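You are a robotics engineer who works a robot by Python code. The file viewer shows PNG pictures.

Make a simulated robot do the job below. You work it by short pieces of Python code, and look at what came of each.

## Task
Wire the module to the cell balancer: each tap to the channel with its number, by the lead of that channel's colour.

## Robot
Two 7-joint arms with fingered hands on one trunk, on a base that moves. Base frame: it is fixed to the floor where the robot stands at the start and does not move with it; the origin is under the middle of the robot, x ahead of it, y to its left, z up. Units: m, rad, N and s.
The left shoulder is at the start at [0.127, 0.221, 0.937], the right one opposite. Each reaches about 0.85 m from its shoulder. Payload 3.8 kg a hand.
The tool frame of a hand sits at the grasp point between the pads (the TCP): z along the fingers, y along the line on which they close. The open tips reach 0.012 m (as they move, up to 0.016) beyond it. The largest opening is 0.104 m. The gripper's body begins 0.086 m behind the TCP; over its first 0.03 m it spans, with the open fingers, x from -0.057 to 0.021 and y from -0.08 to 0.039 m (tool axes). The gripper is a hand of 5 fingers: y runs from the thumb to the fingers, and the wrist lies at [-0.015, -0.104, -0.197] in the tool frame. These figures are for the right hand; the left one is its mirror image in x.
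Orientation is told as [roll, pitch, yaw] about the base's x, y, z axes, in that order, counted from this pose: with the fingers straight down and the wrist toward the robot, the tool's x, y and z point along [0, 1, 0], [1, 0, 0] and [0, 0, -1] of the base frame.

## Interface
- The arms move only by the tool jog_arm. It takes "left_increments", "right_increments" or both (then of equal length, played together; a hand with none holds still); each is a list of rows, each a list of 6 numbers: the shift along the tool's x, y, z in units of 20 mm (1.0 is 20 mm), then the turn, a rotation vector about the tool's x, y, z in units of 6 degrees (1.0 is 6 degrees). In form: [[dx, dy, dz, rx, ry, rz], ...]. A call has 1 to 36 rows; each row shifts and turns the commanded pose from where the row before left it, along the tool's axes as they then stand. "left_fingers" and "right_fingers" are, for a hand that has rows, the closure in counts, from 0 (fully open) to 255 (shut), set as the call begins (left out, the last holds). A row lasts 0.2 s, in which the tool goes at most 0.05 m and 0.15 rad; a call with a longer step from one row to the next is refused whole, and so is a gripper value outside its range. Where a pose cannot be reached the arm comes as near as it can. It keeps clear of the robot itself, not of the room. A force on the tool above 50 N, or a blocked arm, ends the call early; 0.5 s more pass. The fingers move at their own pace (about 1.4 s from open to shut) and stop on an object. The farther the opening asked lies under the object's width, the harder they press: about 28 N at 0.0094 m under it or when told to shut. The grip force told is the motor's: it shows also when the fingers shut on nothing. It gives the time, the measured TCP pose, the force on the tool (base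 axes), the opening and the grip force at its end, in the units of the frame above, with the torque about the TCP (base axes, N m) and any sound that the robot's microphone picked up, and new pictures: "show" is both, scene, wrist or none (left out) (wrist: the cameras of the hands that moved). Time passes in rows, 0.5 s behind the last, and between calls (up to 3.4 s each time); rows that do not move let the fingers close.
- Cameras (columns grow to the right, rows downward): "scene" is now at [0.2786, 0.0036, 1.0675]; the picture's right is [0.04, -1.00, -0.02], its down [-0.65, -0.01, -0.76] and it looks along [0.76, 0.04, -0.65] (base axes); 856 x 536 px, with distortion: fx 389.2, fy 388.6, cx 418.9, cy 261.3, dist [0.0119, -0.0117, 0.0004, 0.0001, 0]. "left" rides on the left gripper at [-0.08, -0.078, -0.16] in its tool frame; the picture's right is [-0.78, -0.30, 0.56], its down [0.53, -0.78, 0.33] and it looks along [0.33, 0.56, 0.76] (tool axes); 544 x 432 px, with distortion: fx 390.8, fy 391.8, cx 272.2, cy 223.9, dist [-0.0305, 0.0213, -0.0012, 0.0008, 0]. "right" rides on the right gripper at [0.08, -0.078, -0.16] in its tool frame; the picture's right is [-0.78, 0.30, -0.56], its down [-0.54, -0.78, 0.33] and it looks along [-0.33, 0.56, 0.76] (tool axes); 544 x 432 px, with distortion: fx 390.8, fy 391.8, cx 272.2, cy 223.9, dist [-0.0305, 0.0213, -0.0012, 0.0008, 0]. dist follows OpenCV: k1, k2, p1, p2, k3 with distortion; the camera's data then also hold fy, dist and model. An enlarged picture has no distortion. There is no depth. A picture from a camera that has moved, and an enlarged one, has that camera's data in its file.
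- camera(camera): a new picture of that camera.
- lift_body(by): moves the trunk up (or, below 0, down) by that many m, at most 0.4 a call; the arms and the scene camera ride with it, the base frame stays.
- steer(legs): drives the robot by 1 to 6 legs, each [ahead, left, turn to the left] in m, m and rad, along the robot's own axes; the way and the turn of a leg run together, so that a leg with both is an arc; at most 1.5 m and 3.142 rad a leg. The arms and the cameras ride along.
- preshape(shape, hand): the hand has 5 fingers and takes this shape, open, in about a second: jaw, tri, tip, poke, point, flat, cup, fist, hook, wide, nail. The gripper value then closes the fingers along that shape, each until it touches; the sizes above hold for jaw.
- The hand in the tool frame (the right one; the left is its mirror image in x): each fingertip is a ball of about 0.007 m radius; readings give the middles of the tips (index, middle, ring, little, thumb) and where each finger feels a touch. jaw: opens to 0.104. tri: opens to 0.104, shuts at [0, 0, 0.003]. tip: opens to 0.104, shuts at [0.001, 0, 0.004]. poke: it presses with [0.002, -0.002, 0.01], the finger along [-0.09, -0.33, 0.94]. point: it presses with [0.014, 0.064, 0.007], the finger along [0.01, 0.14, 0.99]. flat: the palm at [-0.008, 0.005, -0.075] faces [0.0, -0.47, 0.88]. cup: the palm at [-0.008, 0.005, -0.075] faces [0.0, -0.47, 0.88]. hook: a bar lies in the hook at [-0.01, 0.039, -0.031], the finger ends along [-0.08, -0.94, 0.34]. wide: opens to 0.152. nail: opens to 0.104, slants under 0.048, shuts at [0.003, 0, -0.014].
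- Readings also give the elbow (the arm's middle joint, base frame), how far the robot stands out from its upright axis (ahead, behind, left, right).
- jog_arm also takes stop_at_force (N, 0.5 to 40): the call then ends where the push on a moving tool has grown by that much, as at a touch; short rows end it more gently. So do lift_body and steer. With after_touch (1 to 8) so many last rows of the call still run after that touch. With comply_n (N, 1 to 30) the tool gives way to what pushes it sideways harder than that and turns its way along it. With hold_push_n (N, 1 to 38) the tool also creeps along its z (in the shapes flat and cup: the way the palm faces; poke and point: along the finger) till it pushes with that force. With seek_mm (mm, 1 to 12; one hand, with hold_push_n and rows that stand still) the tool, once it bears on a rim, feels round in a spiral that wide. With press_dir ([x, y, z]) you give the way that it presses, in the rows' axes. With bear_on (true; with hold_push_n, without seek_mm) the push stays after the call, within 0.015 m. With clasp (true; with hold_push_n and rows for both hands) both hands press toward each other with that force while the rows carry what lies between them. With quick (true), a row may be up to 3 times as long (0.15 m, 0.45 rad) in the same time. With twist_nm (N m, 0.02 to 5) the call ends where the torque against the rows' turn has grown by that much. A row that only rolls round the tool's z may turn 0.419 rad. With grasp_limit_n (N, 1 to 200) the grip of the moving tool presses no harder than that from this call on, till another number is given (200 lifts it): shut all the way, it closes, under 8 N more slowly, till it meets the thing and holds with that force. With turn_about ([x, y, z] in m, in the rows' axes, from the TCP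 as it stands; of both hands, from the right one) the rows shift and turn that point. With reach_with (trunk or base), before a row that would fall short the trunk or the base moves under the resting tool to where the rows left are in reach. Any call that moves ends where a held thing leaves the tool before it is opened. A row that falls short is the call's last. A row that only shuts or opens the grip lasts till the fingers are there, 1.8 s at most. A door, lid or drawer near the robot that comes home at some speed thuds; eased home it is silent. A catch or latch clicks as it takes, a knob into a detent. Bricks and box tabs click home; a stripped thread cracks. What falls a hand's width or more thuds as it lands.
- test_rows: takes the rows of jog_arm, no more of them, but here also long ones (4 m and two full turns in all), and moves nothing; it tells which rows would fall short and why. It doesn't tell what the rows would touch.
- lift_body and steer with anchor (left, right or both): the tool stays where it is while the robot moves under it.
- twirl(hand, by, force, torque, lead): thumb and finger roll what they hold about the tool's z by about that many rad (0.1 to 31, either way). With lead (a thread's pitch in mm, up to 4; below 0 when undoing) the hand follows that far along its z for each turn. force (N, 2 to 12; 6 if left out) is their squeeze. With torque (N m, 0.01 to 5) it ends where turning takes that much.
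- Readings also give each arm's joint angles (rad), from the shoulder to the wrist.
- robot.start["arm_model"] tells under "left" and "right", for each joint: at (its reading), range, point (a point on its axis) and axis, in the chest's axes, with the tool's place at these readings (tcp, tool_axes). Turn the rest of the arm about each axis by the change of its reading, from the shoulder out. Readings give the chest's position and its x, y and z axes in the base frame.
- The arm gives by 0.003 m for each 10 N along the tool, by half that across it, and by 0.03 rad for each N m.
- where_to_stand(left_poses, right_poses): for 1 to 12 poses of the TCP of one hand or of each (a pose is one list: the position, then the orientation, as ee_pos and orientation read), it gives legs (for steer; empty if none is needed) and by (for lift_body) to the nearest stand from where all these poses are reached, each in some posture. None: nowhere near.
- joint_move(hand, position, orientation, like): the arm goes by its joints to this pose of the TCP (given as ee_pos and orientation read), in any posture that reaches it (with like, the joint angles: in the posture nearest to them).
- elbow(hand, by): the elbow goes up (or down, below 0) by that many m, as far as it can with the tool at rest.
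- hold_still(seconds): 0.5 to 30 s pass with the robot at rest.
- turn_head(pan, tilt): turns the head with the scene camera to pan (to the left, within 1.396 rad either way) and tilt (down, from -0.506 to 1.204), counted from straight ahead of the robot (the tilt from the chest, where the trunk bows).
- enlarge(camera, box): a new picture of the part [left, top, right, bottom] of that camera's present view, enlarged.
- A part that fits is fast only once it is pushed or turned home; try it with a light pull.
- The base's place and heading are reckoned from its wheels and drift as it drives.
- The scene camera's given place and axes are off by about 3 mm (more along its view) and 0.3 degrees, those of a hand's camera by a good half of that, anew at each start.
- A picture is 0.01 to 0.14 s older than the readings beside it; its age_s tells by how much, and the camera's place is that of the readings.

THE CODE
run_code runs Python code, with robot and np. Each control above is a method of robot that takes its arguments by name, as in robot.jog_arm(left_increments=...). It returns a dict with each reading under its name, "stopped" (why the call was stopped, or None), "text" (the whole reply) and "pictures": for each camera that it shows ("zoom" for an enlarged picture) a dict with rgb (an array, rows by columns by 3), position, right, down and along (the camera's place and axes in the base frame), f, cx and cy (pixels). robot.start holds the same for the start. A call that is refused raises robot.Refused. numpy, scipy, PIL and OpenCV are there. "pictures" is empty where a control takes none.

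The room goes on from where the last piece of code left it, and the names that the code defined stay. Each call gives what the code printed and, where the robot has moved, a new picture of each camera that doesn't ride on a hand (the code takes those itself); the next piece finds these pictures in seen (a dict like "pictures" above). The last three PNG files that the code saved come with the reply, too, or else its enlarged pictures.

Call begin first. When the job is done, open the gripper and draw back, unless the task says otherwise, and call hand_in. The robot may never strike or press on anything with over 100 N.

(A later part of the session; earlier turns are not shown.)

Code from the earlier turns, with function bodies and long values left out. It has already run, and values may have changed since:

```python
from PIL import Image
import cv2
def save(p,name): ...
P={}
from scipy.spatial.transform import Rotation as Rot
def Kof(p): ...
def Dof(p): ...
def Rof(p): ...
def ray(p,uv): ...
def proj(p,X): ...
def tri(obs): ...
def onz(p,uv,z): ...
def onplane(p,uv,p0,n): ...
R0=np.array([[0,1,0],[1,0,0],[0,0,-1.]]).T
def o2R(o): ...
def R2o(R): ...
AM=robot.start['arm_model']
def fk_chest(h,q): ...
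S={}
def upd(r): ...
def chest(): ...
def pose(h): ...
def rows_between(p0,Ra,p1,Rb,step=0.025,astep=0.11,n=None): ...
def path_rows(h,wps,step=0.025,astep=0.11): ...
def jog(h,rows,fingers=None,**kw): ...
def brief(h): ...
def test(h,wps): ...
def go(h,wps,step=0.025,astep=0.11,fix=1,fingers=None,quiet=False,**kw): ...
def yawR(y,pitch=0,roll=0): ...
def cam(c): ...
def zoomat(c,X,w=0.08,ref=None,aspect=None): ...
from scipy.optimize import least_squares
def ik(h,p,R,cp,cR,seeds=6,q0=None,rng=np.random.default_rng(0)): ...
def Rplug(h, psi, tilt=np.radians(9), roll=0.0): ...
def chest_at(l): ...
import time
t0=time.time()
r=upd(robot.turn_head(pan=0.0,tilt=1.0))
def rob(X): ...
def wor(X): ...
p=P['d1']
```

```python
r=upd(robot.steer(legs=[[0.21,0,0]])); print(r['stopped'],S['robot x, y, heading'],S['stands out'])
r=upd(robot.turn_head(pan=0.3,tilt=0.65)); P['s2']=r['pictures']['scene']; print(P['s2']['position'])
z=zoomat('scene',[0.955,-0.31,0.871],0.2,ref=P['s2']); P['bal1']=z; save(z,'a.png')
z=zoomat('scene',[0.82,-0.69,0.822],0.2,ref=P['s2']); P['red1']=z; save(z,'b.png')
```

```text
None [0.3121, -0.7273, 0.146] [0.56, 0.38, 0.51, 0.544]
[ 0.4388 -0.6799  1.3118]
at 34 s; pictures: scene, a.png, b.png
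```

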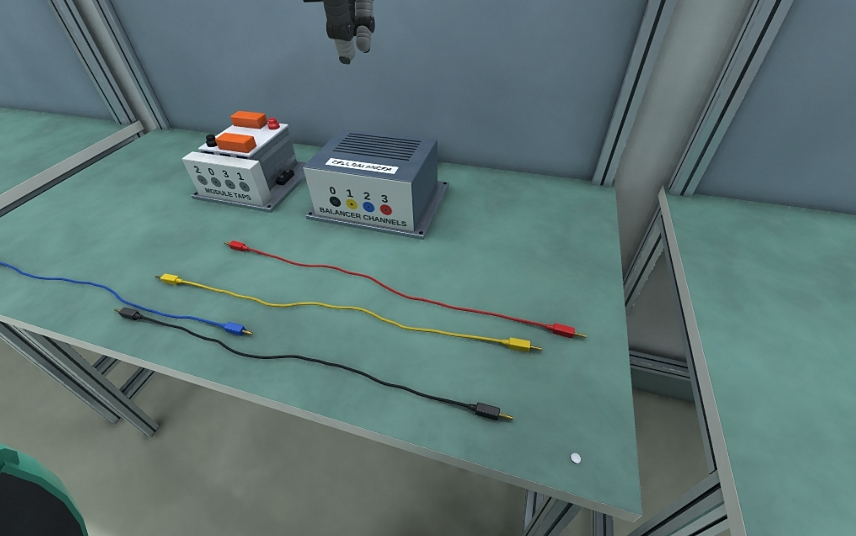

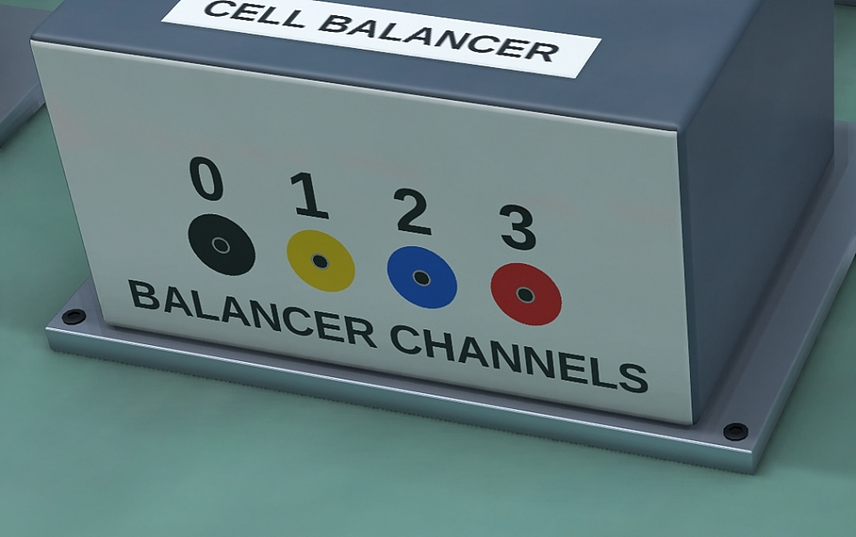

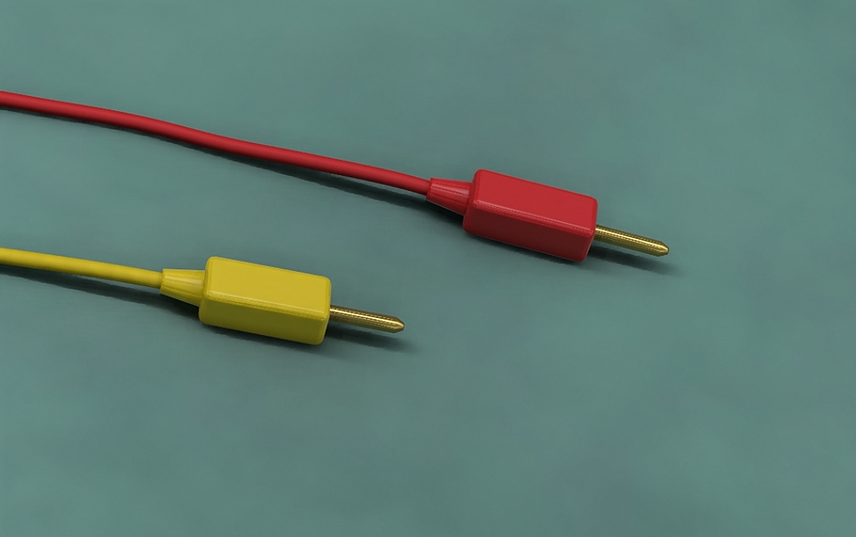

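```python
def sgo(h,wps,**kw):
    rows=path_rows(h,wps,0.05,0.15)
    t=robot.test_rows(**{h+'_increments':rows[:36]})['text']
    if not t.startswith('every row is in reach'):
        print('NOT MOVED:',t); raise RuntimeError('out of reach')
    return go(h,wps,**kw)
def rectify(p,c,psi,half=0.018,res=0.0001):
    l=np.array([-np.sin(psi),np.cos(psi),0]);n=int(2*half/res)
    g=(np.arange(n)-(n-1)/2)*res
    X=np.array(c)[None,None]-g[None,:,None]*l-g[:,None,None]*np.array([0,0,1.])
    uv=proj(p,X.reshape(-1,3)).reshape(n,n,2).astype(np.float32)
    return cv2.remap(np.asarray(p['rgb']).astype(np.uint8),uv[...,0],uv[...,1],cv2.INTER_LINEAR),X
def disc(p,c,psi):
    c=np.array(c,float)
    for it in range(3):
        im,X=rectify(p,c,psi,0.02,0.0002); im=cv2.GaussianBlur(im.astype(float),(0,0),1)
        n=im.shape[0];yy,xx=np.mgrid[:n,:n];rr=np.hypot(xx-(n-1)/2,yy-(n-1)/2)*0.0002
        fg=np.median(im[(rr>0.005)&(rr<0.009)],0);bg=np.median(im[(rr>0.016)&(rr<0.02)],0)
        t=((im-bg)@(fg-bg))/np.dot(fg-bg,fg-bg)
        m=(t>0.5).astype(np.uint8); m=cv2.morphologyEx(m,cv2.MORPH_OPEN,np.ones((9,9),np.uint8))
        cs,_=cv2.findContours(m,cv2.RETR_EXTERNAL,cv2.CHAIN_APPROX_NONE)
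        k=max(cs,key=cv2.contourArea)[:,0,:].astype(float)
        s=least_squares(lambda a:np.hypot(k[:,0]-a[0],k[:,1]-a[1])-a[2],[*k.mean(0),60],loss='cauchy',f_scale=1).x
        l=np.array([-np.sin(psi),np.cos(psi),0])
        c=c-(s[0]-(n-1)/2)*0.0002*l-(s[1]-(n-1)/2)*0.0002*np.array([0,0,1.])
    return proj(p,c),s[2]*0.0002
TH=0.13
C0=np.array([onz(P['bal1'],uv,0.871) for uv in [(221,245),(320,261),(421,278),(525,295)]]); print(C0)
V=[]
cc=C0.mean(0)
for tp,yw in [([0.80,-0.40,0.97],0.13),([0.76,-0.27,0.96],-0.5),([0.80,-0.50,0.94],0.4)]:
    sgo('left',[(np.array(tp),yawR(yw))],fix=0)
    z=zoomat('left',cc,0.22); V.append(z); save(z,'v%d.png'%len(V))
```

```text
[[ 0.94   -0.2394  0.871 ]
 [ 0.9451 -0.275   0.871 ]
 [ 0.9499 -0.3107  0.871 ]
 [ 0.9549 -0.3465  0.871 ]]
left p [ 0.8017 -0.3998  0.9699] o(deg) [0.2 0.2 7.4] F [-0.4, 0.7, -0.1] open 0.0146 grip 0.0 stop None
left p [ 0.7595 -0.2705  0.9591] o(deg) [ -0.1  -0.4 -28.9] F [-0.2, 0.1, -0.9] open 0.0146 grip 0.1 stop None
left p [ 0.8023 -0.5022  0.9425] o(deg) [ 0.1 -0.2 23.3] F [0.1, 0.3, 0.8] open 0.0146 grip 0.0 stop None
at 41 s; pictures: scene, v1.png, v2.png, v3.png
```

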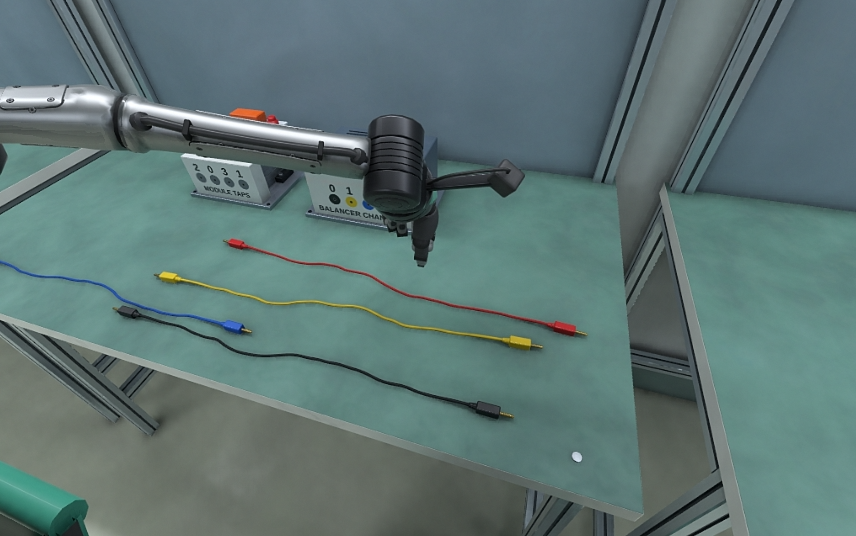

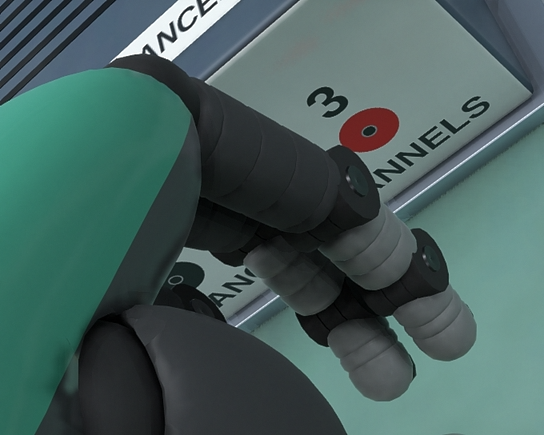

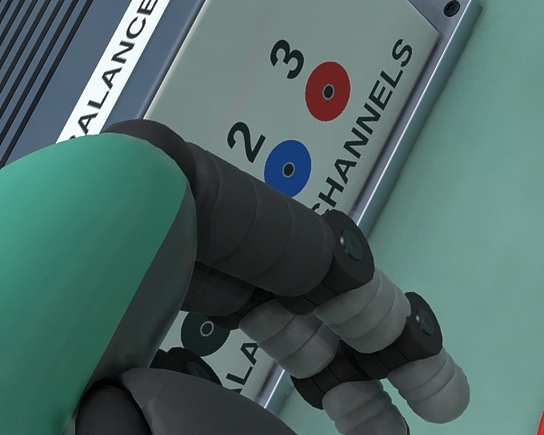

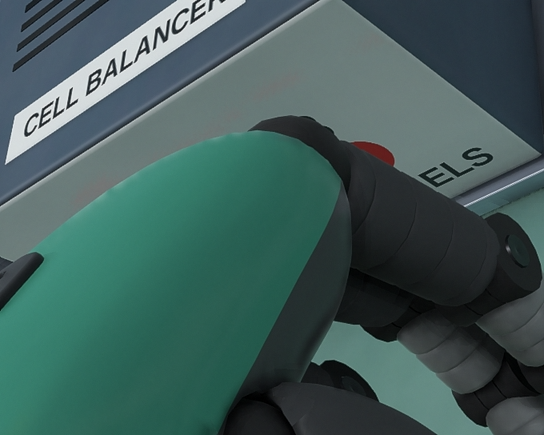

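```python
CAMT={'left':(np.array([-0.08,-0.078,-0.16]),np.array([[-0.776,-0.2985,0.5554],[0.535,-0.778,0.3294],[0.3337,0.5528,0.7636]]).T),
      'right':(np.array([0.08,-0.078,-0.16]),np.array([[-0.776,0.2985,-0.5554],[-0.535,-0.778,0.3294],[-0.3337,0.5528,0.7636]]).T)}
def viewpose(h,X,R,d,uv=None):
    if uv is None: uv=(400,150) if h=='left' else (144,150)
    t,Rc=CAMT[h]; v=Rc@np.array([(uv[0]-272.2)/390.8,(uv[1]-223.9)/391.8,1]); v/=np.linalg.norm(v)
    return np.array(X)-R@(t+d*v),R
cands=[viewpose('left',cc,yawR(yw,pt),d) for yw,pt,d in [(0.35,0.0,0.33),(0.9,0,0.33),(-0.2,-0.1,0.33),(0.4,-0.3,0.33)]]
for p,R in cands: print(p,np.degrees(R2o(R)),p+R@CAMT['left'][0])
```

```text
[ 0.8166 -0.2486  0.9836] [ 0.      0.     20.0535] [ 0.7707 -0.3505  1.1436]
[ 0.8127 -0.3236  0.9836] [ 0.      0.     51.5662] [ 0.8269 -0.4344  1.1436]
[ 0.8485 -0.1846  0.9723] [  0.      -5.7296 -11.4592] [ 0.7409 -0.2444  1.1237]
[ 0.7883 -0.2663  0.9467] [  0.     -17.1887  22.9183] [ 0.7073 -0.3874  1.0765]
at 41 s; pictures: none, as the robot has not moved
```

```python
V=[]
for i in [1,0,3]:
    sgo('left',[cands[i]],fix=0)
    z=zoomat('left',cc,0.18); V.append(z); save(z,'v%d.png'%len(V))
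def meas_sockets(V,C,psi):
    out=[]
    for c in C:
        obs=[];rs=[]
        for p in V:
            c0=c
            uv,r=disc(p,c0,psi); obs.append((p,uv)); rs.append(r)
        X,e=tri(obs); print(X,e*1000,np.array(rs)*1000); out.append(X)
    out=np.array(out); d=out[0]-out[-1]; print('psi',np.arctan2(-d[0],d[1]),'pitch',np.linalg.norm(d)/(len(out)-1))
    return out
C1=meas_sockets(V,C0,TH)
C2=meas_sockets(V+[P['bal1']],C1,TH)
```

```text
left p [ 0.8127 -0.3215  0.9823] o(deg) [ 0.   0.4 51.2] F [0.3, 0.3, -0.4] open 0.0146 grip 0.1 stop None
left p [ 0.8163 -0.2483  0.9831] o(deg) [ 0.3 -0.6 20.2] F [-0.8, -0.1, -0.4] open 0.0146 grip 0.1 stop None
left p [ 0.7853 -0.2659  0.9475] o(deg) [ -0.1 -16.9  23. ] F [-0.2, -0.2, -0.2] open 0.0146 grip 0.1 stop None
[ 0.9389 -0.2425  0.8767] [0.4565 0.7332 0.6699] [12.1186 11.8659 11.9595]
[ 0.944  -0.2778  0.8766] [0.4334 0.6868 0.638 ] [12.0528 11.8489 11.9375]
[ 0.949  -0.3131  0.8766] [0.4232 0.6321 0.5721] [12.0548 11.8699 11.9805]
[ 0.9541 -0.3485  0.8766] [0.387  0.5812 0.5051] [11.974  11.8171 11.9238]
psi 0.1422543593240791 pitch 0.035691244970638476
[ 0.9401 -0.2409  0.8738] [0.3809 1.4261 1.3079 2.0208] [11.9728 11.7778 11.8983 12.0255]
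[ 0.9451 -0.2767  0.8739] [0.2884 1.4133 1.2627 2.0809] [11.9223 11.7648 11.8774 12.0115]
[ 0.9501 -0.3123  0.874 ] [0.2155 1.3812 1.2243 2.1334] [11.955  11.8012 11.9222 12.0572]
[ 0.9551 -0.348   0.8741] [0.1446 1.3412 1.1844 2.1802] [11.8719 11.7448 11.8843 12.0203]
psi 0.13857164486375406 pitch 0.036039249059373606
at 46 s; pictures: scene, v1.png, v2.png, v3.png
```

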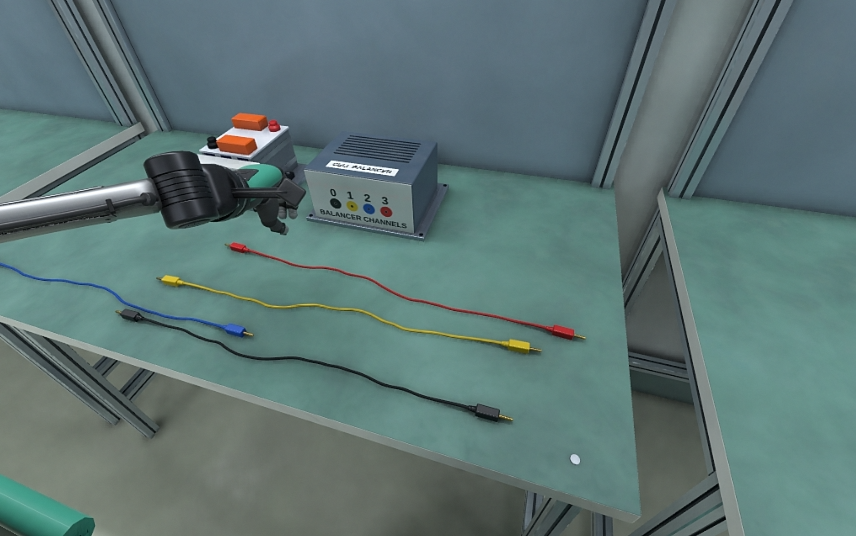

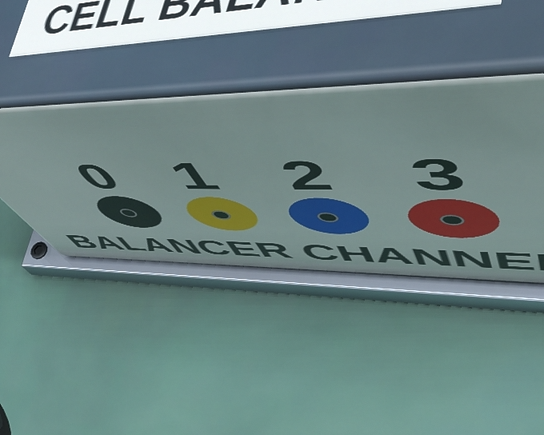

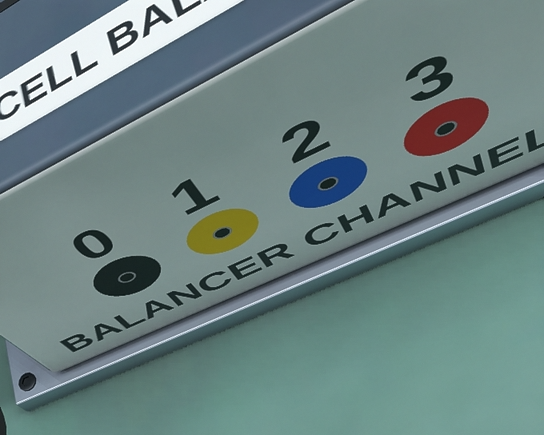

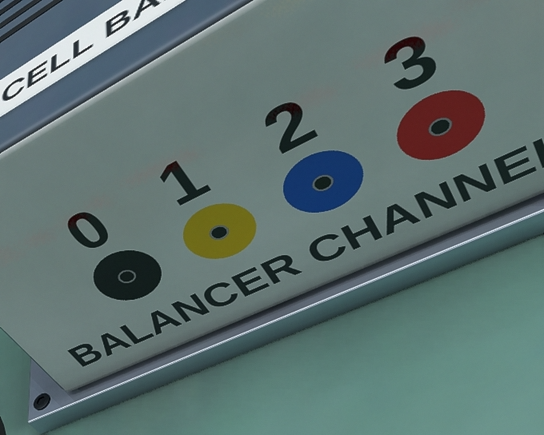

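```python
CB=C2.copy(); PSI=0.14
g=onz(P['red1'],(531,215),0.826); print(g)
W=[]
for yw,pt in [(-0.6,0.0),(0.2,0.1)]:
    tp=viewpose('left',g,yawR(yw,pt),0.27,uv=(380,200)); print(tp[0])
    p,R=pose('left')
    sgo('left',[tp],fix=0)
    z=zoomat('left',g,0.09); W.append(z); save(z,'v%d.png'%len(W))
```

```text
[ 0.8435 -0.7094  0.826 ]
[ 0.8292 -0.6301  0.899 ]
left p [ 0.8317 -0.6301  0.8982] o(deg) [  0.1  -0.1 -34.5] F [-0.4, -1.2, 0.7] open 0.0146 grip 0.0 stop None
[ 0.784  -0.6629  0.9043]
left p [ 0.7812 -0.6637  0.9055] o(deg) [-0.3  5.8 11.5] F [0.1, -0.4, -1.3] open 0.0146 grip 0.1 stop None
at 52 s; pictures: scene, v1.png, v2.png
```

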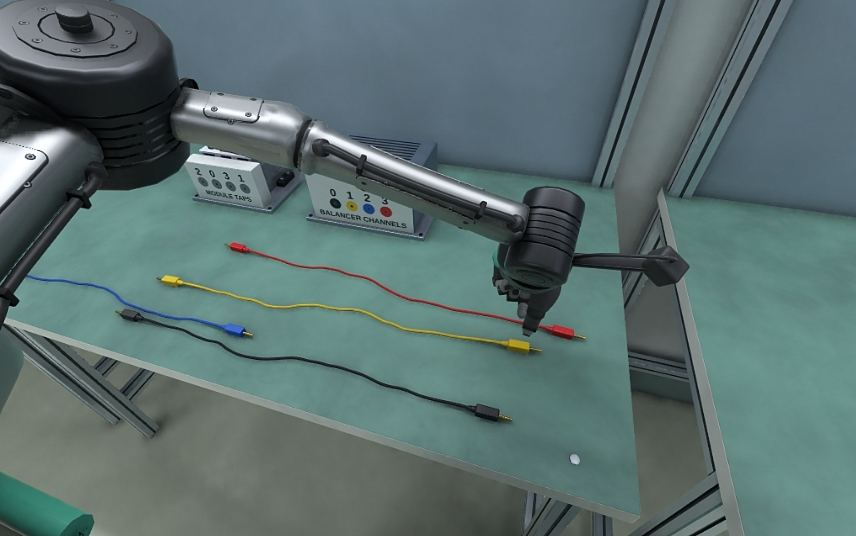

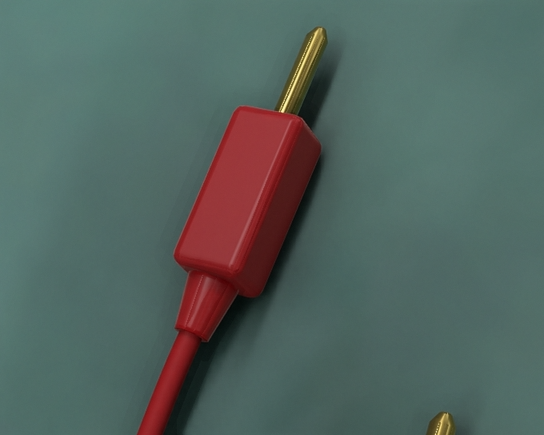

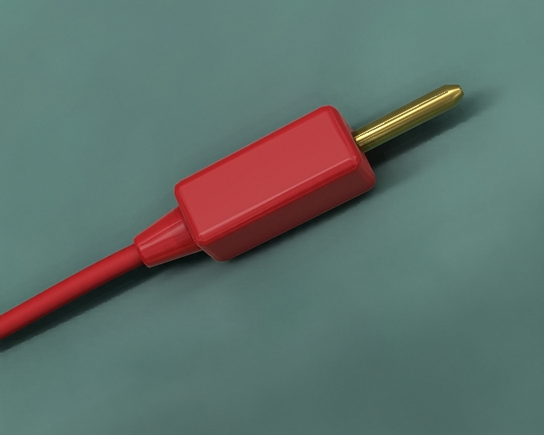

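```python
from scipy.spatial import ConvexHull
_s=np.array([[x,y,z] for x in np.linspace(0,1,4) for y in np.linspace(0,1,4) for z in np.linspace(0,1,4) if max(x,y,z)==1]); _s/=np.linalg.norm(_s,axis=1)[:,None]
DIM=dict(L=0.030,W=0.014,H=0.014,Lp=0.020,r=0.002)
def parts(D):
    L,Wd,H,Lp,r=D['L'],D['W'],D['H'],D['Lp'],D['r']
    b=np.vstack([np.array([-L/2,0,0])+np.array([sx,sy,sz])*(np.array([L/2-r,Wd/2-r,H/2-r])+r*_s) for sx in(-1,1) for sy in(-1,1) for sz in(-1,1)])
    t=np.linspace(0,2*np.pi,20,endpoint=False)
    ring=lambda x,rr:np.c_[np.full(20,x),rr*np.cos(t),rr*np.sin(t)]
    return [b,np.vstack([ring(0,0.002),ring(Lp-0.0025,0.002),ring(Lp,0.0007)]),np.vstack([ring(-L,0.0046),ring(-L-0.010,0.003)])]
def hulls(p,t,R,D):
    return [(lambda uv:uv[ConvexHull(uv).vertices])(proj(p,t+q@R.T)) for q in parts(D)]
def sdist(h,pts):
    e=np.roll(h,-1,0)-h;n=np.c_[e[:,1],-e[:,0]];n/=np.linalg.norm(n,axis=1)[:,None]+1e-12
    return np.max(pts@n.T-np.sum(n*h,1),1)
def overlay(p,t,R,name,D=None,extra=()):
    im=np.asarray(p['rgb']).astype(np.uint8).copy()
    if t is not None:
        for h in hulls(p,t,R,D or DIM): cv2.polylines(im,[np.round(h*16).astype(np.int32)],True,(255,255,255),1,cv2.LINE_AA,4)
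    for X in extra:
        uv=proj(p,X); cv2.drawMarker(im,(int(round(uv[0])),int(round(uv[1]))),(255,0,255),cv2.MARKER_CROSS,10,1)
    if name: Image.fromarray(im).save(name)
    return im
def tablemask(p):
    im=cv2.GaussianBlur(np.asarray(p['rgb']).astype(np.float32),(0,0),0.8)+4
    ch=np.log(im[...,:][...,[0,2]]/im[...,1:2]); bg=np.median(ch.reshape(-1,2),0)
    return (np.linalg.norm(ch-bg,axis=2)>0.22).astype(np.uint8)
def contour_pts(m):
    m=cv2.morphologyEx(m,cv2.MORPH_OPEN,np.ones((3,3),np.uint8))
    cs,_=cv2.findContours(m,cv2.RETR_EXTERNAL,cv2.CHAIN_APPROX_NONE)
    k=np.vstack([c[:,0,:] for c in cs if len(c)>40]).astype(float)
    H,Wd=m.shape
    return k[(k[:,0]>1)&(k[:,1]>1)&(k[:,0]<Wd-2)&(k[:,1]<H-2)][::2]
def fit_flat(views,x0,dims=False,gates=(0.004,0.002,0.001),fixz=None,shift=False):
    ks=[contour_pts(tablemask(p)) for p in views]
    x=np.r_[x0,[DIM[k] for k in('L','W','H','Lp')] if dims else []]
    def un(x):
        D=dict(DIM)
        if dims: D.update(L=x[4],W=x[5],H=x[6],Lp=x[7])
        t=x[:3].copy()
        if fixz is not None: t[2]=fixz
        return t,Rot.from_euler('z',x[3]).as_matrix(),D
    def res(x,ks):
        t,R,D=un(x);o=[]
        for p,k in zip(views,ks):
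            sc=np.dot(t-p['position'],p['along'])/p['f']
            o.append((np.min([sdist(h,k) for h in hulls(p,t,R,D)],0)+0.5)*sc*1000)
        return o
    for gt in gates:
        k2=[k[np.abs(r)<gt*1000] for k,r in zip(ks,res(x,ks))]
        s=least_squares(lambda x:np.concatenate(res(x,k2)),x,loss='cauchy',f_scale=gt*250,x_scale=[.001,.001,.001,.03]+[.001]*(len(x)-4)); x=s.x
    t,R,D=un(x); print('fit',t,'yaw',round(x[3],4),'rms',np.sqrt(np.mean(s.fun**2)).round(3),len(s.fun),D if dims else '')
    return t,x[3],D
def init2(views,tips,backs):
    a,e=tri(list(zip(views,tips)));b,e2=tri(list(zip(views,backs)));print(a,e,b,e2,np.linalg.norm(a-b))
    d=(a-b)/np.linalg.norm(a-b); return np.r_[a-d*DIM['Lp'],np.arctan2(d[1],d[0])]
x0=init2(W,[(322,28),(462,90)],[(192,335),(141,251)])
t,yw,D=fit_flat(W,x0,dims=True)
for i,p in enumerate(W+[P['red1']]): overlay(p,t,Rot.from_euler('z',yw).as_matrix(),'v%d.png'%i,D)
```

```text
[ 0.8517 -0.7441  0.8256] [0.0001 0.0001] [ 0.847  -0.6863  0.8252] [0.0001 0.0001] 0.05800592147096136
fit [ 0.8502 -0.7263  0.8257] yaw -1.4834 rms 0.22 763 {'L': np.float64(0.03048550273096063), 'W': np.float64(0.013269442197783376), 'H': np.float64(0.013448804668905596), 'Lp': np.float64(0.017996170652514326), 'r': 0.002}
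at 52 s; pictures: v0.png, v1.png, v2.png
```

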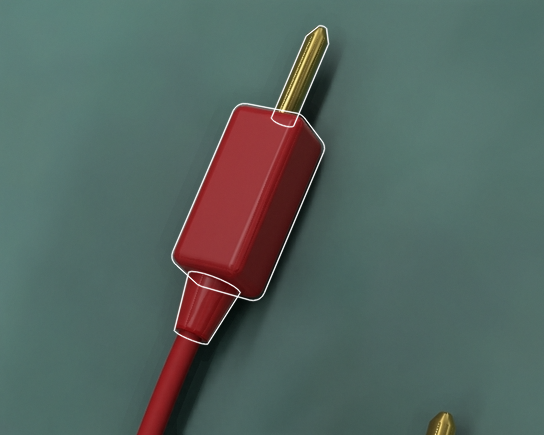

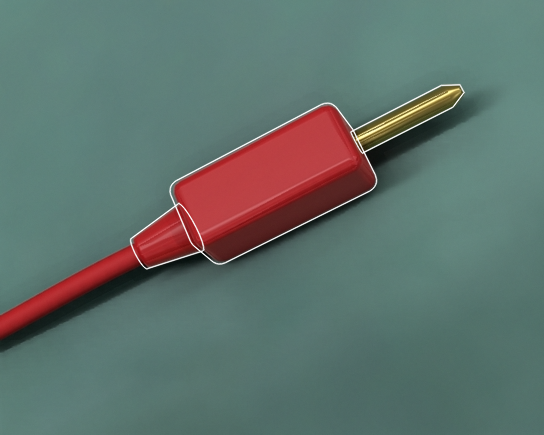

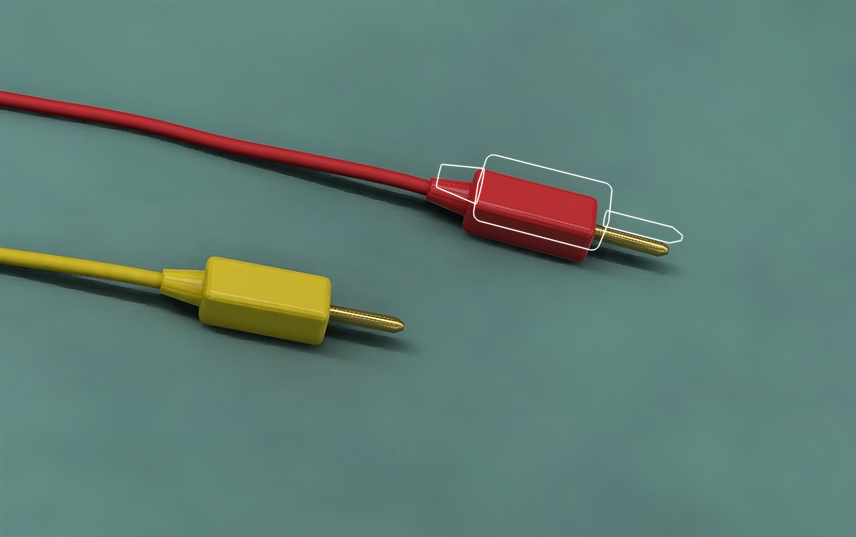

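```python
DIM.update(L=0.030,W=0.013,H=0.013,Lp=0.018)
tcp=np.array([0.5987,0.0082,1.2668])
for n,uv,dy in [('PIP',(487,280),0.04),('DIP',(481,365),0.031),('tip',(474,410),0.014),('thumbmeta',(493,120),-0.03),('thumbmeta2',(472,225),-0.03),('nail thumb',(414,459),-0.018),('thumb l',(391,430),-0.015),('thumb r',(445,430),-0.015),('nail idx',(455,436),0.017),('nail mid',(390,437),0.017),('midtip l',(371,410),0.014)]:
    print(n,(R0.T@(onplane(P['h0'],uv,tcp+[dy,0,0],[1,0,0])-tcp))*1000)
def grasp_pose(h,t,yw,back=0.0175,tilt=4,roll=-2,up=0.003):
    R=Rplug(h,yw,np.radians(tilt),np.radians(roll))
    G=t+np.array([-np.cos(yw)*back,-np.sin(yw)*back,up])
    return G-R@np.array([0,-0.0005,0.0037]),R
gp,gR=grasp_pose('left',t,yw,roll=2); print(gp,np.degrees(R2o(gR)))
sgo('left',[(gp+[0,0,0.03],gR)],fingers=190)
print(S['left_fingertips'])
z=zoomat('left',gp,0.1); save(z,'v1.png')
```

```text
PIP [-18.4171  40.     -33.6736]
DIP [-16.0836  31.      -7.5701]
tip [-13.7436  14.       3.6871]
thumbmeta [-20.5612 -30.     -84.5093]
thumbmeta2 [-14.4563 -30.     -56.6394]
nail thumb [  3.6345 -18.      11.6547]
thumb l [ 10.1893 -15.       3.5909]
thumb r [ -5.4447 -15.       3.7501]
nail idx [-7.6286 17.     12.567 ]
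nail mid [12.611  17.     12.6731]
midtip l [17.965  14.      3.4077]
[ 0.8491 -0.7086  0.8324] [-4.     -2.      5.0088]
left p [ 0.8511 -0.7085  0.8627] o(deg) [-4.2 -2.1  5.1] F [-0.5, 0.2, 0.8] open 0.0257 grip 0.0 stop None
[[-0.0097, 0.0204, 0.0039], [0.009, 0.02, 0.0037], [0.0245, -0.0073, -0.0546], [0.0375, -0.0084, -0.0617], [0.0, -0.0212, 0.0038]]
at 53 s; pictures: scene, v1.png
```

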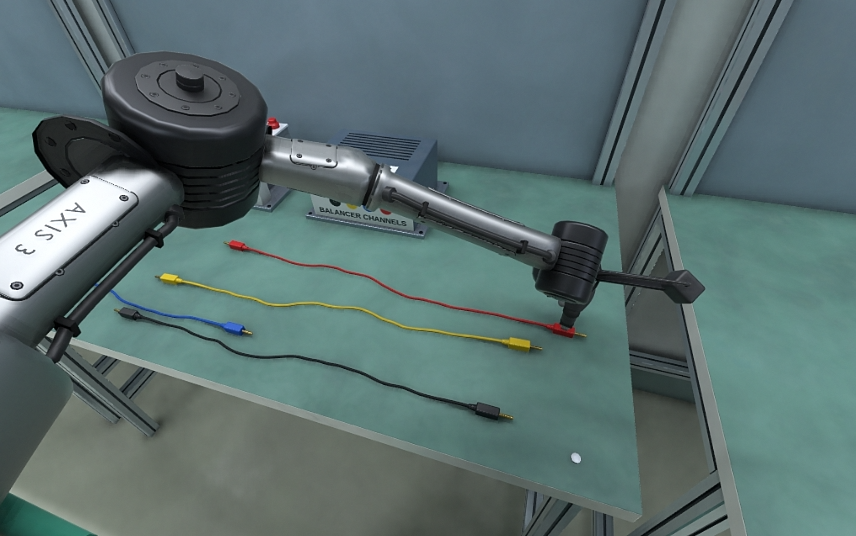

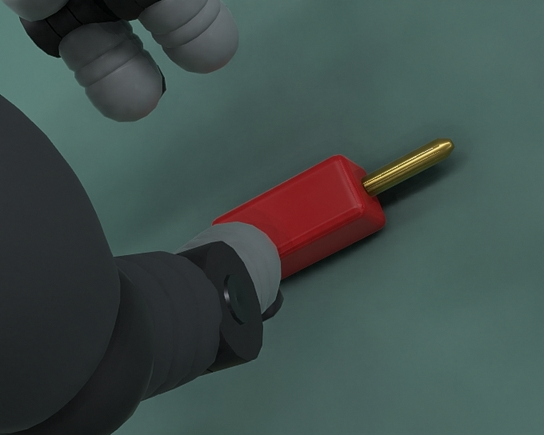

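```python
gp,gR=grasp_pose('left',t,yw,back=0.0185,roll=2)
go('left',[(gp+[0,0,0.008],gR)],fix=2)
z=zoomat('left',gp,0.08); save(z,'v0.png')
p,R=pose('left')
r=jog('left',rows_between(p,R,p+[0,0,-0.018],R,step=0.001),stop_at_force=2.5)
print(r['text'])
z=zoomat('left',gp,0.08); save(z,'v1.png'); P['gz']=z
overlay(z,t,Rot.from_euler('z',yw).as_matrix(),'v2.png')
```

```text
left p [ 0.8475 -0.7069  0.8409] o(deg) [-4.1 -2.1  4.7] F [-0.8, -0.2, 0.6] open 0.0257 grip 0.0 stop None
clock: 58.3
left_ee_pos: [0.8502, -0.7061, 0.8322]
left_orientation: [-0.073, -0.035, 0.08]
left_wrist_force: [0.0, 0.9, 2.4]
left_torque: [-0.01, 0.06, 0.01]
left_opening: 0.0249
left_grip_force: 0.1
left_shape: tri
left_fingertips: [[-0.0097, 0.0204, 0.0039], [0.009, 0.02, 0.0037], [0.0245, -0.0073, -0.0546], [0.0375, -0.0084, -0.0617], [0.0, -0.0212, 0.0038]]
left_touch: [-, -, -, -, [-0.0016, -0.0236, 0.0124]]
left_joint angles: [1.712, 0.216, -2.026, 1.585, 0.815, -0.993, 1.71]
left_elbow: [0.6039, -0.4214, 1.1691]
right_ee_pos: [0.8466, -1.0217, 1.2321]
right_orientation: [0.001, 0.001, 0.151]
right_wrist_force: [-0.5, -0.2, -0.4]
right_torque: [0.02, 0.0, 0.02]
right_opening: 0.1029
right_grip_force: 0.1
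right_shape: jaw
right_fingertips: [[0.0064, 0.0545, 0.0038], [-0.0118, 0.0591, 0.0037], [-0.0271, 0.059, -0.0006], [-0.0425, 0.0571, -0.0178], [0.0002, -0.0599, 0.0023]]
right_joint angles: [0.037, 2.079, 0.485, 1.686, 1.927, -1.244, 0.349]
right_elbow: [0.4611, -1.1756, 1.3231]
left joints allow a turn about the tool's z of: [0.698, -1.571]
trunk travel left (down, up): [-0.249, 0.207]
robot x, y, heading: [0.312, -0.7273, 0.146]
stands out: [0.593, 0.38, 0.352, 0.544]
chest position: [0.3137, -0.7252, 1.1777]
chest axes: [[0.9827, 0.1462, -0.114], [-0.1472, 0.9891, 0.0], [0.1127, 0.0168, 0.9935]]
head pan, tilt: [0.3, 0.651]
stopped in row 13 (left hand): the force on the tool changed by as much as was asked; the commanded pose now lies on the row's line, as far along as the tool got
at 58 s; pictures: scene, v0.png, v1.png, v2.png
```

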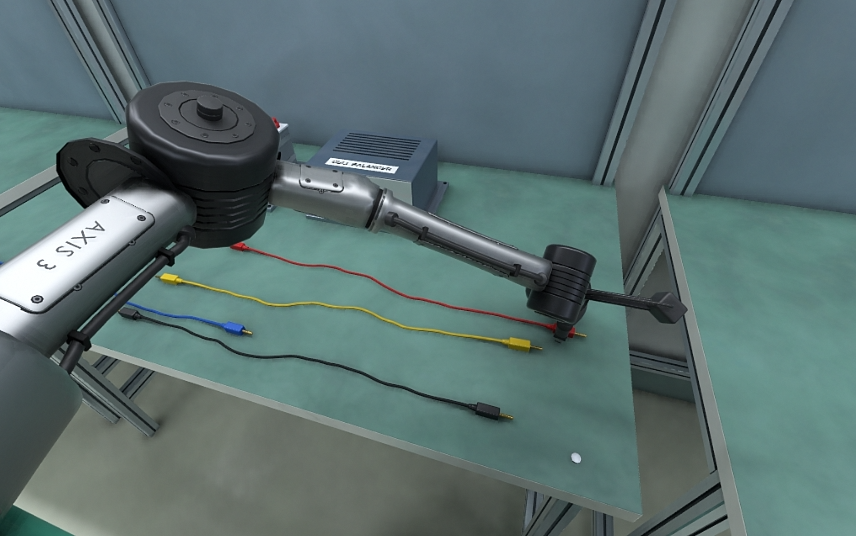

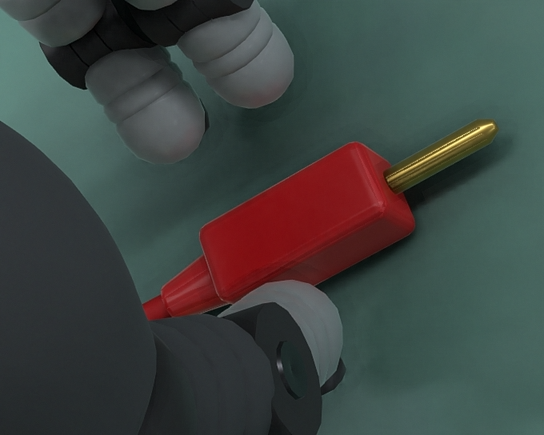

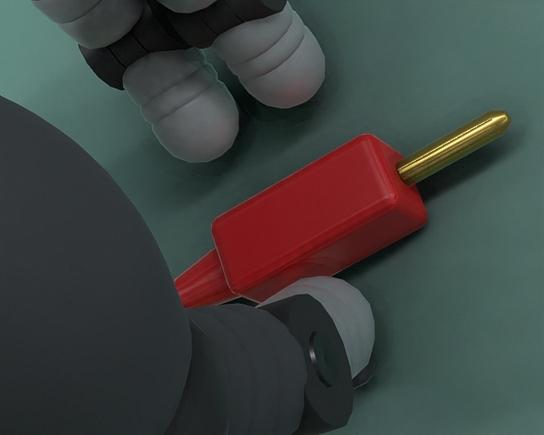

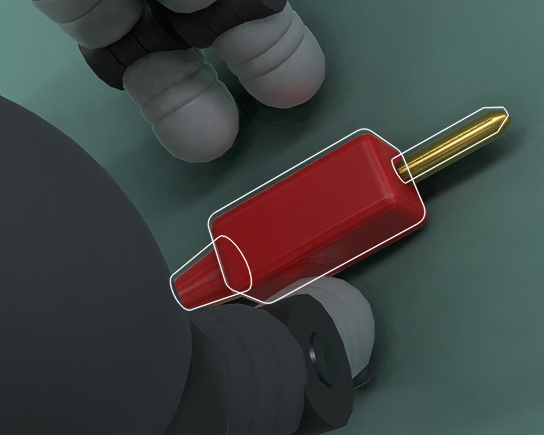

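```python
ZT=0.819; ZP=ZT+0.0065
def tips_overlay(h,z,im):
    p,R=pose(h)
    for i in (0,1,4):
        X=p+R@np.array(S[h+'_fingertips'][i]); uv=proj(z,X); rr=0.007*z['f']/np.dot(X-z['position'],z['along'])
        cv2.circle(im,(int(uv[0]*16),int(uv[1]*16)),int(rr*16),(0,255,255),1,cv2.LINE_AA,4)
    return im
def colmask(p,col):
    im=cv2.GaussianBlur(np.asarray(p['rgb']).astype(np.float32),(0,0),0.7)+3
    r,g,b=im[...,0],im[...,1],im[...,2]
    gold=(r>1.35*b)&(g>1.25*b)&(r>0.95*g)
    if col=='red': m=(r>1.55*g)&(r>1.45*b)
    elif col=='blue': m=(b>1.45*g)&(b>1.8*r)
    elif col=='yellow': m=gold
    else: m=np.zeros_like(gold)
    m=(m|gold).astype(np.uint8)
    return cv2.morphologyEx(m,cv2.MORPH_CLOSE,np.ones((5,5),np.uint8))
def fit6(views,t0,Rp0,col,free=(0,1,2,3,4,5),gates=(0.003,0.0015,0.0007),prior=None,verbose=True):
    ks=[contour_pts(colmask(p,col)) for p in views]; free=list(free)
    def un(x):
        v=np.zeros(6);v[free]=x
        return t0+Rp0@v[:3],Rp0@Rot.from_rotvec(v[3:]).as_matrix()
    def res(x,ks):
        t,R=un(x);o=[]
        for p,k in zip(views,ks):
            sc=np.dot(t-p['position'],p['along'])/p['f']
            o.append((np.min([sdist(h,k) for h in hulls(p,t,R,DIM)],0)+0.5)*sc*1000)
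        return o
    x=np.zeros(len(free))
    for gt in gates:
        k2=[k[np.abs(r)<gt*1000] for k,r in zip(ks,res(x,ks))]
        s=least_squares(lambda x:np.concatenate(res(x,k2)),x,loss='cauchy',f_scale=gt*200,x_scale=np.array([.001]*3+[.03]*3)[free]); x=s.x
    t,R=un(x)
    if verbose: print('fit6',t,'axis',R[:,0],'rms',np.sqrt(np.mean(s.fun**2)).round(3),len(s.fun))
    return t,R
def Rz(a): return Rot.from_euler('z',a).as_matrix()
z=P['gz']; p,R=pose('left')
print('cam in tool',R.T@(z['position']-p),R.T@Rof(z))
t1,R1=fit6([z],np.r_[t[:2],ZP],Rz(yw),'red',free=(0,1,5))
print('plug in tool',R.T@(t1-p)*1000,R.T@R1[:,0])
im=tips_overlay('left',z,overlay(z,t1,R1,None)); Image.fromarray(im).save('v1.png')
```

```text
cam in tool [-0.0816 -0.0778 -0.1605] [[-0.7757  0.5357  0.3336]
 [-0.2962 -0.7759  0.557 ]
 [ 0.5572  0.3333  0.7605]]
fit6 [ 0.8495 -0.7266  0.8255] axis [ 0.083  -0.9965  0.    ] rms 0.266 356
plug in tool [-19.8468  -2.5627   8.0834] [-0.9973  0.0031  0.073 ]
at 58 s; pictures: v1.png
```

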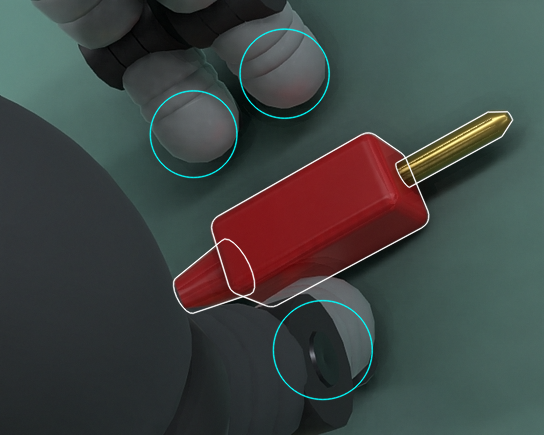

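```python
def shift(h,d,n=1,**kw):
    p,R=pose(h); row=[float(x) for x in R.T@np.array(d,float)/n/0.02]+[0,0,0]
    return jog(h,[row]*n+[[0]*6],**kw)
shift('left',Rz(yw)@[0.0015,0,0]+[0,0,0.0009]); brief('left')
r=jog('left',[[0]*6]*3,fingers=255,grasp_limit_n=40); brief('left'); print(S['left_fingertips'],r.get('left_touch'))
z=zoomat('left',pose('left')[0],0.08); save(z,'v1.png')
```

```text
left p [ 0.8496 -0.7086  0.8332] o(deg) [-4.1 -1.9  4.6] F [-0.5, 0.7, 1.2] open 0.0253 grip 0.1 stop None
left p [ 0.8504 -0.7083  0.8338] o(deg) [-4.1 -2.1  4.6] F [-0.7, 1.0, 2.0] open 0.004 grip 19.6 stop None
[[-0.0138, 0.0077, 0.0035], [0.0115, 0.0105, 0.0045], [0.0237, -0.0077, -0.0627], [0.0363, -0.0082, -0.0684], [-0.0033, -0.0102, 0.0029]] [[-0.0147, 0.0064, 0.0047], [0.0095, 0.0075, 0.0033], None, None, [-0.003, -0.0058, 0.0033]]
at 61 s; pictures: scene, v1.png
```

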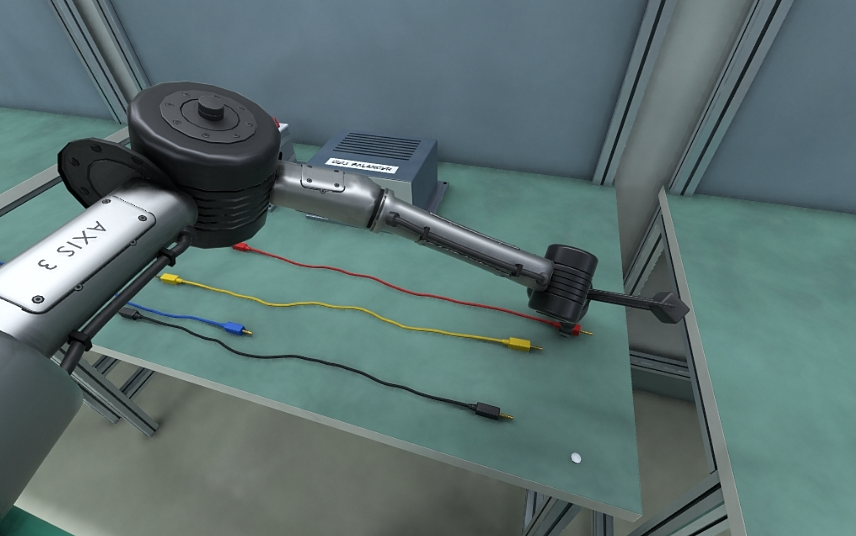

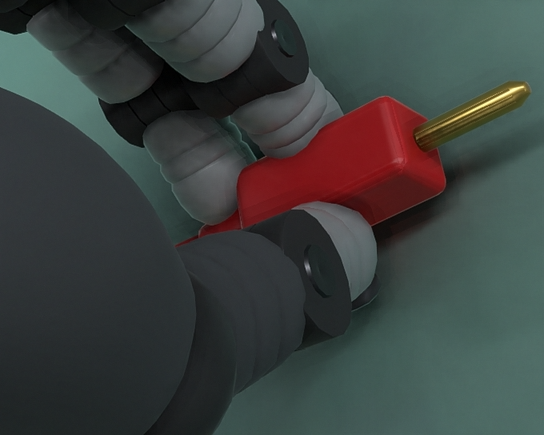

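```python
r=upd(robot.hold_still(seconds=1)); brief('left'); print(S['left_fingertips'],r.get('left_touch'))
z=zoomat('left',pose('left')[0],0.08); P['gz2']=z
t2,R2=fit6([z],t1+[0,-0.002,0.003],R1@Rot.from_euler('y',-0.15).as_matrix(),'red',gates=(0.005,0.003,0.0015,0.0007))
p,R=pose('left'); print('plug in tool',R.T@(t2-p)*1000,'\n',R.T@R2)
im=tips_overlay('left',z,overlay(z,t2,R2,None)); Image.fromarray(im).save('v1.png')
zs=zoomat('scene',p,0.1); overlay(zs,t2,R2,'v2.png')
```

```text
left p [ 0.8504 -0.7087  0.8339] o(deg) [-4.2 -2.1  4.6] F [-0.2, 0.6, 1.3] open 0.0029 grip 19.8 stop None
[[-0.0085, 0.01, 0.005], [0.0083, 0.0067, 0.0022], [0.0246, -0.0036, -0.0662], [0.0372, -0.006, -0.0711], [-0.0065, -0.0102, 0.0031]] [[-0.0076, 0.0075, 0.0048], [0.0057, 0.0053, 0.0051], None, None, [-0.0067, -0.0066, 0.0029]]
fit6 [ 0.8101 -0.7512  0.9124] axis [ 0.1782 -0.9623  0.2055] rms 0.303 152
plug in tool [-44.9621 -40.7222 -76.8981] 
 [[-0.9857  0.1521  0.0723]
 [ 0.1081  0.9005 -0.4212]
 [-0.1292 -0.4074 -0.9041]]
at 62 s; pictures: scene, v1.png, v2.png
```

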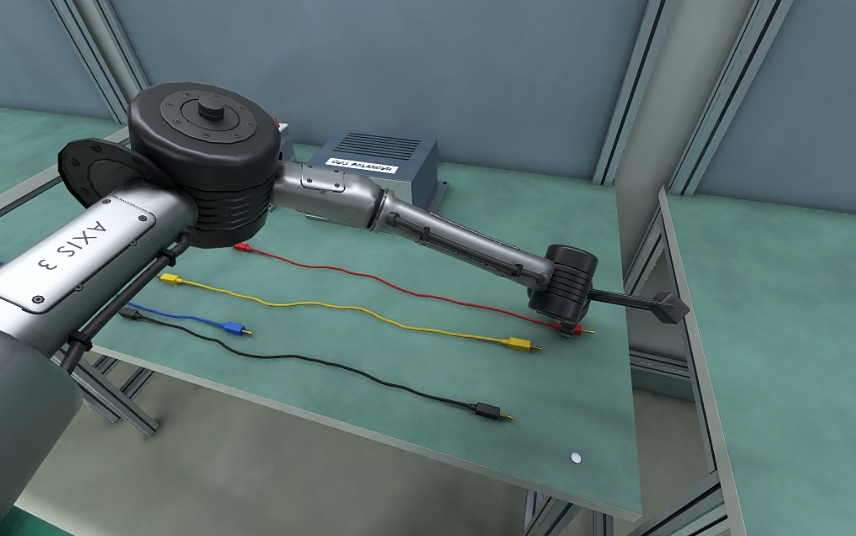

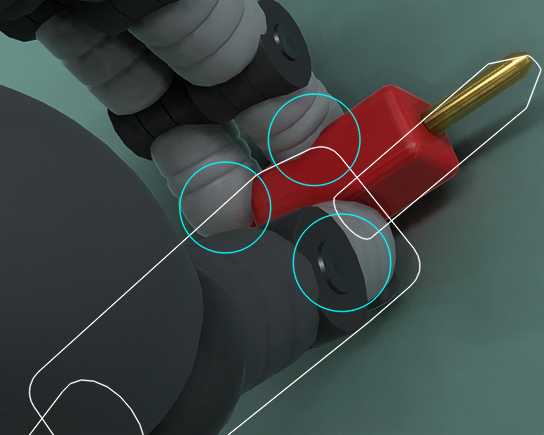

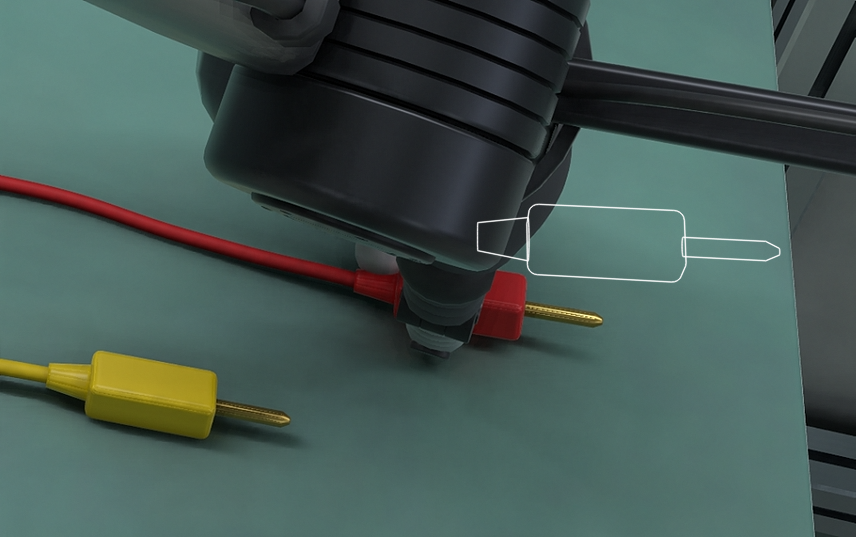

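```python
r=jog('left',[[0]*6]*4,fingers=190); brief('left'); print(S['left_fingertips'],r.get('left_touch'))
z=zoomat('left',pose('left')[0],0.09); P['gz3']=z
t1,R1=fit6([z],np.r_[t1[0],t1[1]-0.005,ZP],R1,'red',free=(0,1,5),gates=(0.005,0.003,0.0015,0.0007))
p,R=pose('left'); print('plug in tool',R.T@(t1-p)*1000,R.T@R1[:,0])
im=tips_overlay('left',z,overlay(z,t1,R1,None)); Image.fromarray(im).save('v1.png')
```

```text
left p [ 0.8504 -0.7086  0.8333] o(deg) [-4.2 -2.1  4.6] F [-0.1, 0.3, -0.1] open 0.0272 grip 0.0 stop None
[[-0.0084, 0.0208, 0.004], [0.009, 0.0198, 0.0033], [0.0245, -0.0064, -0.0557], [0.0371, -0.008, -0.0622], [0.0005, -0.0205, 0.0024]] None
fit6 [ 0.8534 -0.7344  0.8255] axis [ 0.0235 -0.9997  0.    ] rms 0.238 340
plug in tool [-25.352    0.662    9.7299] [-0.9958 -0.0564  0.0718]
at 64 s; pictures: scene, v1.png
```

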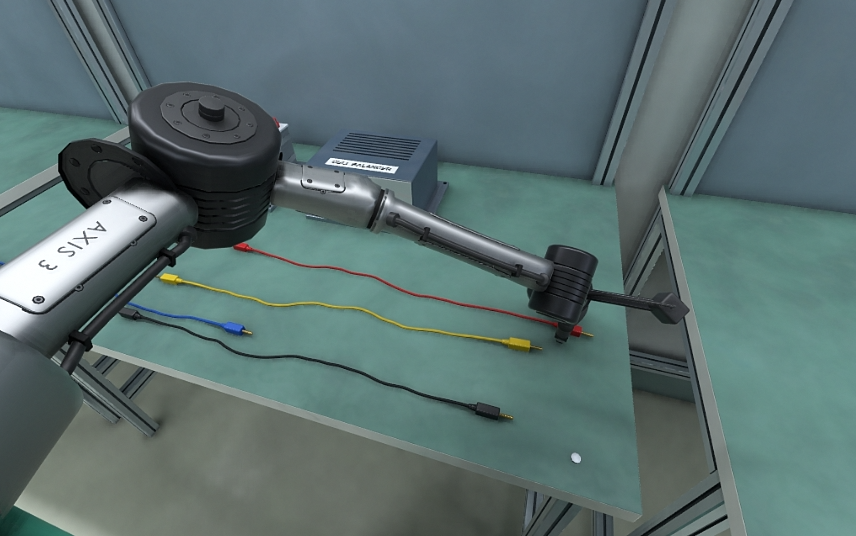

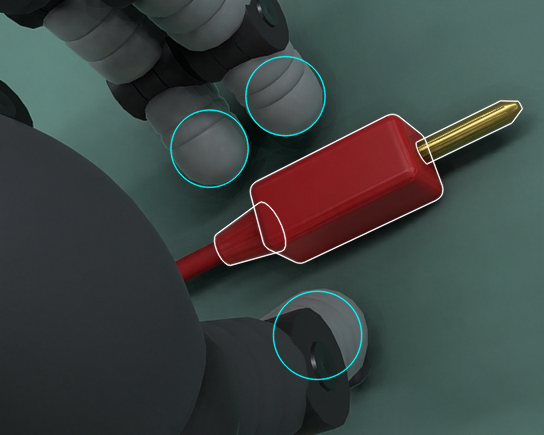

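```python
CS={'left':[],'right':[]}
def logcam(h):
    c=cam(h); p,R=pose(h); CS[h].append((R.T@(c['position']-p),R.T@Rof(c))); return c
def toolpic(h,z):
    t,Rc=CAMT[h]; u,s,vt=np.linalg.svd(Rc); Rc=u@vt
    q=dict(z); q.update(position=t,right=Rc[:,0],down=Rc[:,1],along=Rc[:,2]); return q
def toolzoom(h,X=(0,0,0.005),w=0.08):
    c=logcam(h); z=zoomat(h,np.array(X,float),w,ref=toolpic(h,c)); return toolpic(h,z),z
def tipsT(h,zt,im):
    for i in (0,1,4):
        X=np.array(S[h+'_fingertips'][i]); uv=proj(zt,X); rr=0.007*zt['f']/np.dot(X-zt['position'],zt['along'])
        cv2.circle(im,(int(uv[0]*16),int(uv[1]*16)),int(rr*16),(0,255,255),1,cv2.LINE_AA,4)
    return im
yw=np.arctan2(R1[1,0],R1[0,0])
gp,gR=grasp_pose('left',t1,yw,back=0.0165,tilt=4,roll=2); gp[2]=0.833
go('left',[(gp,gR)],fix=0)
ims=[]
for F in [5,9]:
    r=jog('left',[[0]*6]*5,fingers=255,grasp_limit_n=F); brief('left'); print(S['left_fingertips'],r.get('left_touch'))
    zt,z=toolzoom('left',(-0.01,0,0.005)); save(z,'v%d.png'%F)
```

```text
left p [ 0.8534 -0.7181  0.8332] o(deg) [-3.6 -1.7  1.6] F [-0.7, 0.0, -0.2] open 0.0272 grip 0.0 stop None
left p [ 0.8532 -0.7179  0.8333] o(deg) [-3.8 -1.9  1.5] F [0.3, -0.5, 0.4] open 0.0074 grip 5.4 stop None
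[[-0.008, 0.01, 0.0041], [0.0089, 0.0096, 0.0037], [0.0254, -0.0056, -0.0633], [0.0373, -0.0073, -0.0675], [-0.0004, -0.0129, 0.0027]] [[-0.0087, 0.0047, 0.0041], [0.0094, 0.0039, 0.0044], None, None, [0.0, -0.0086, 0.0026]]
left p [ 0.8531 -0.7178  0.833 ] o(deg) [-3.8 -1.9  1.5] F [-0.4, 0.1, 0.0] open 0.0086 grip 8.9 stop None
[[-0.0094, 0.0103, 0.0038], [0.0089, 0.0096, 0.0037], [0.0249, -0.0047, -0.0649], [0.0365, -0.0057, -0.07], [-0.0004, -0.0129, 0.0027]] [[-0.0091, 0.0052, 0.0034], [0.0087, 0.0042, 0.004], None, None, [0.0002, -0.008, 0.0031]]
at 67 s; pictures: scene, v5.png, v9.png
```

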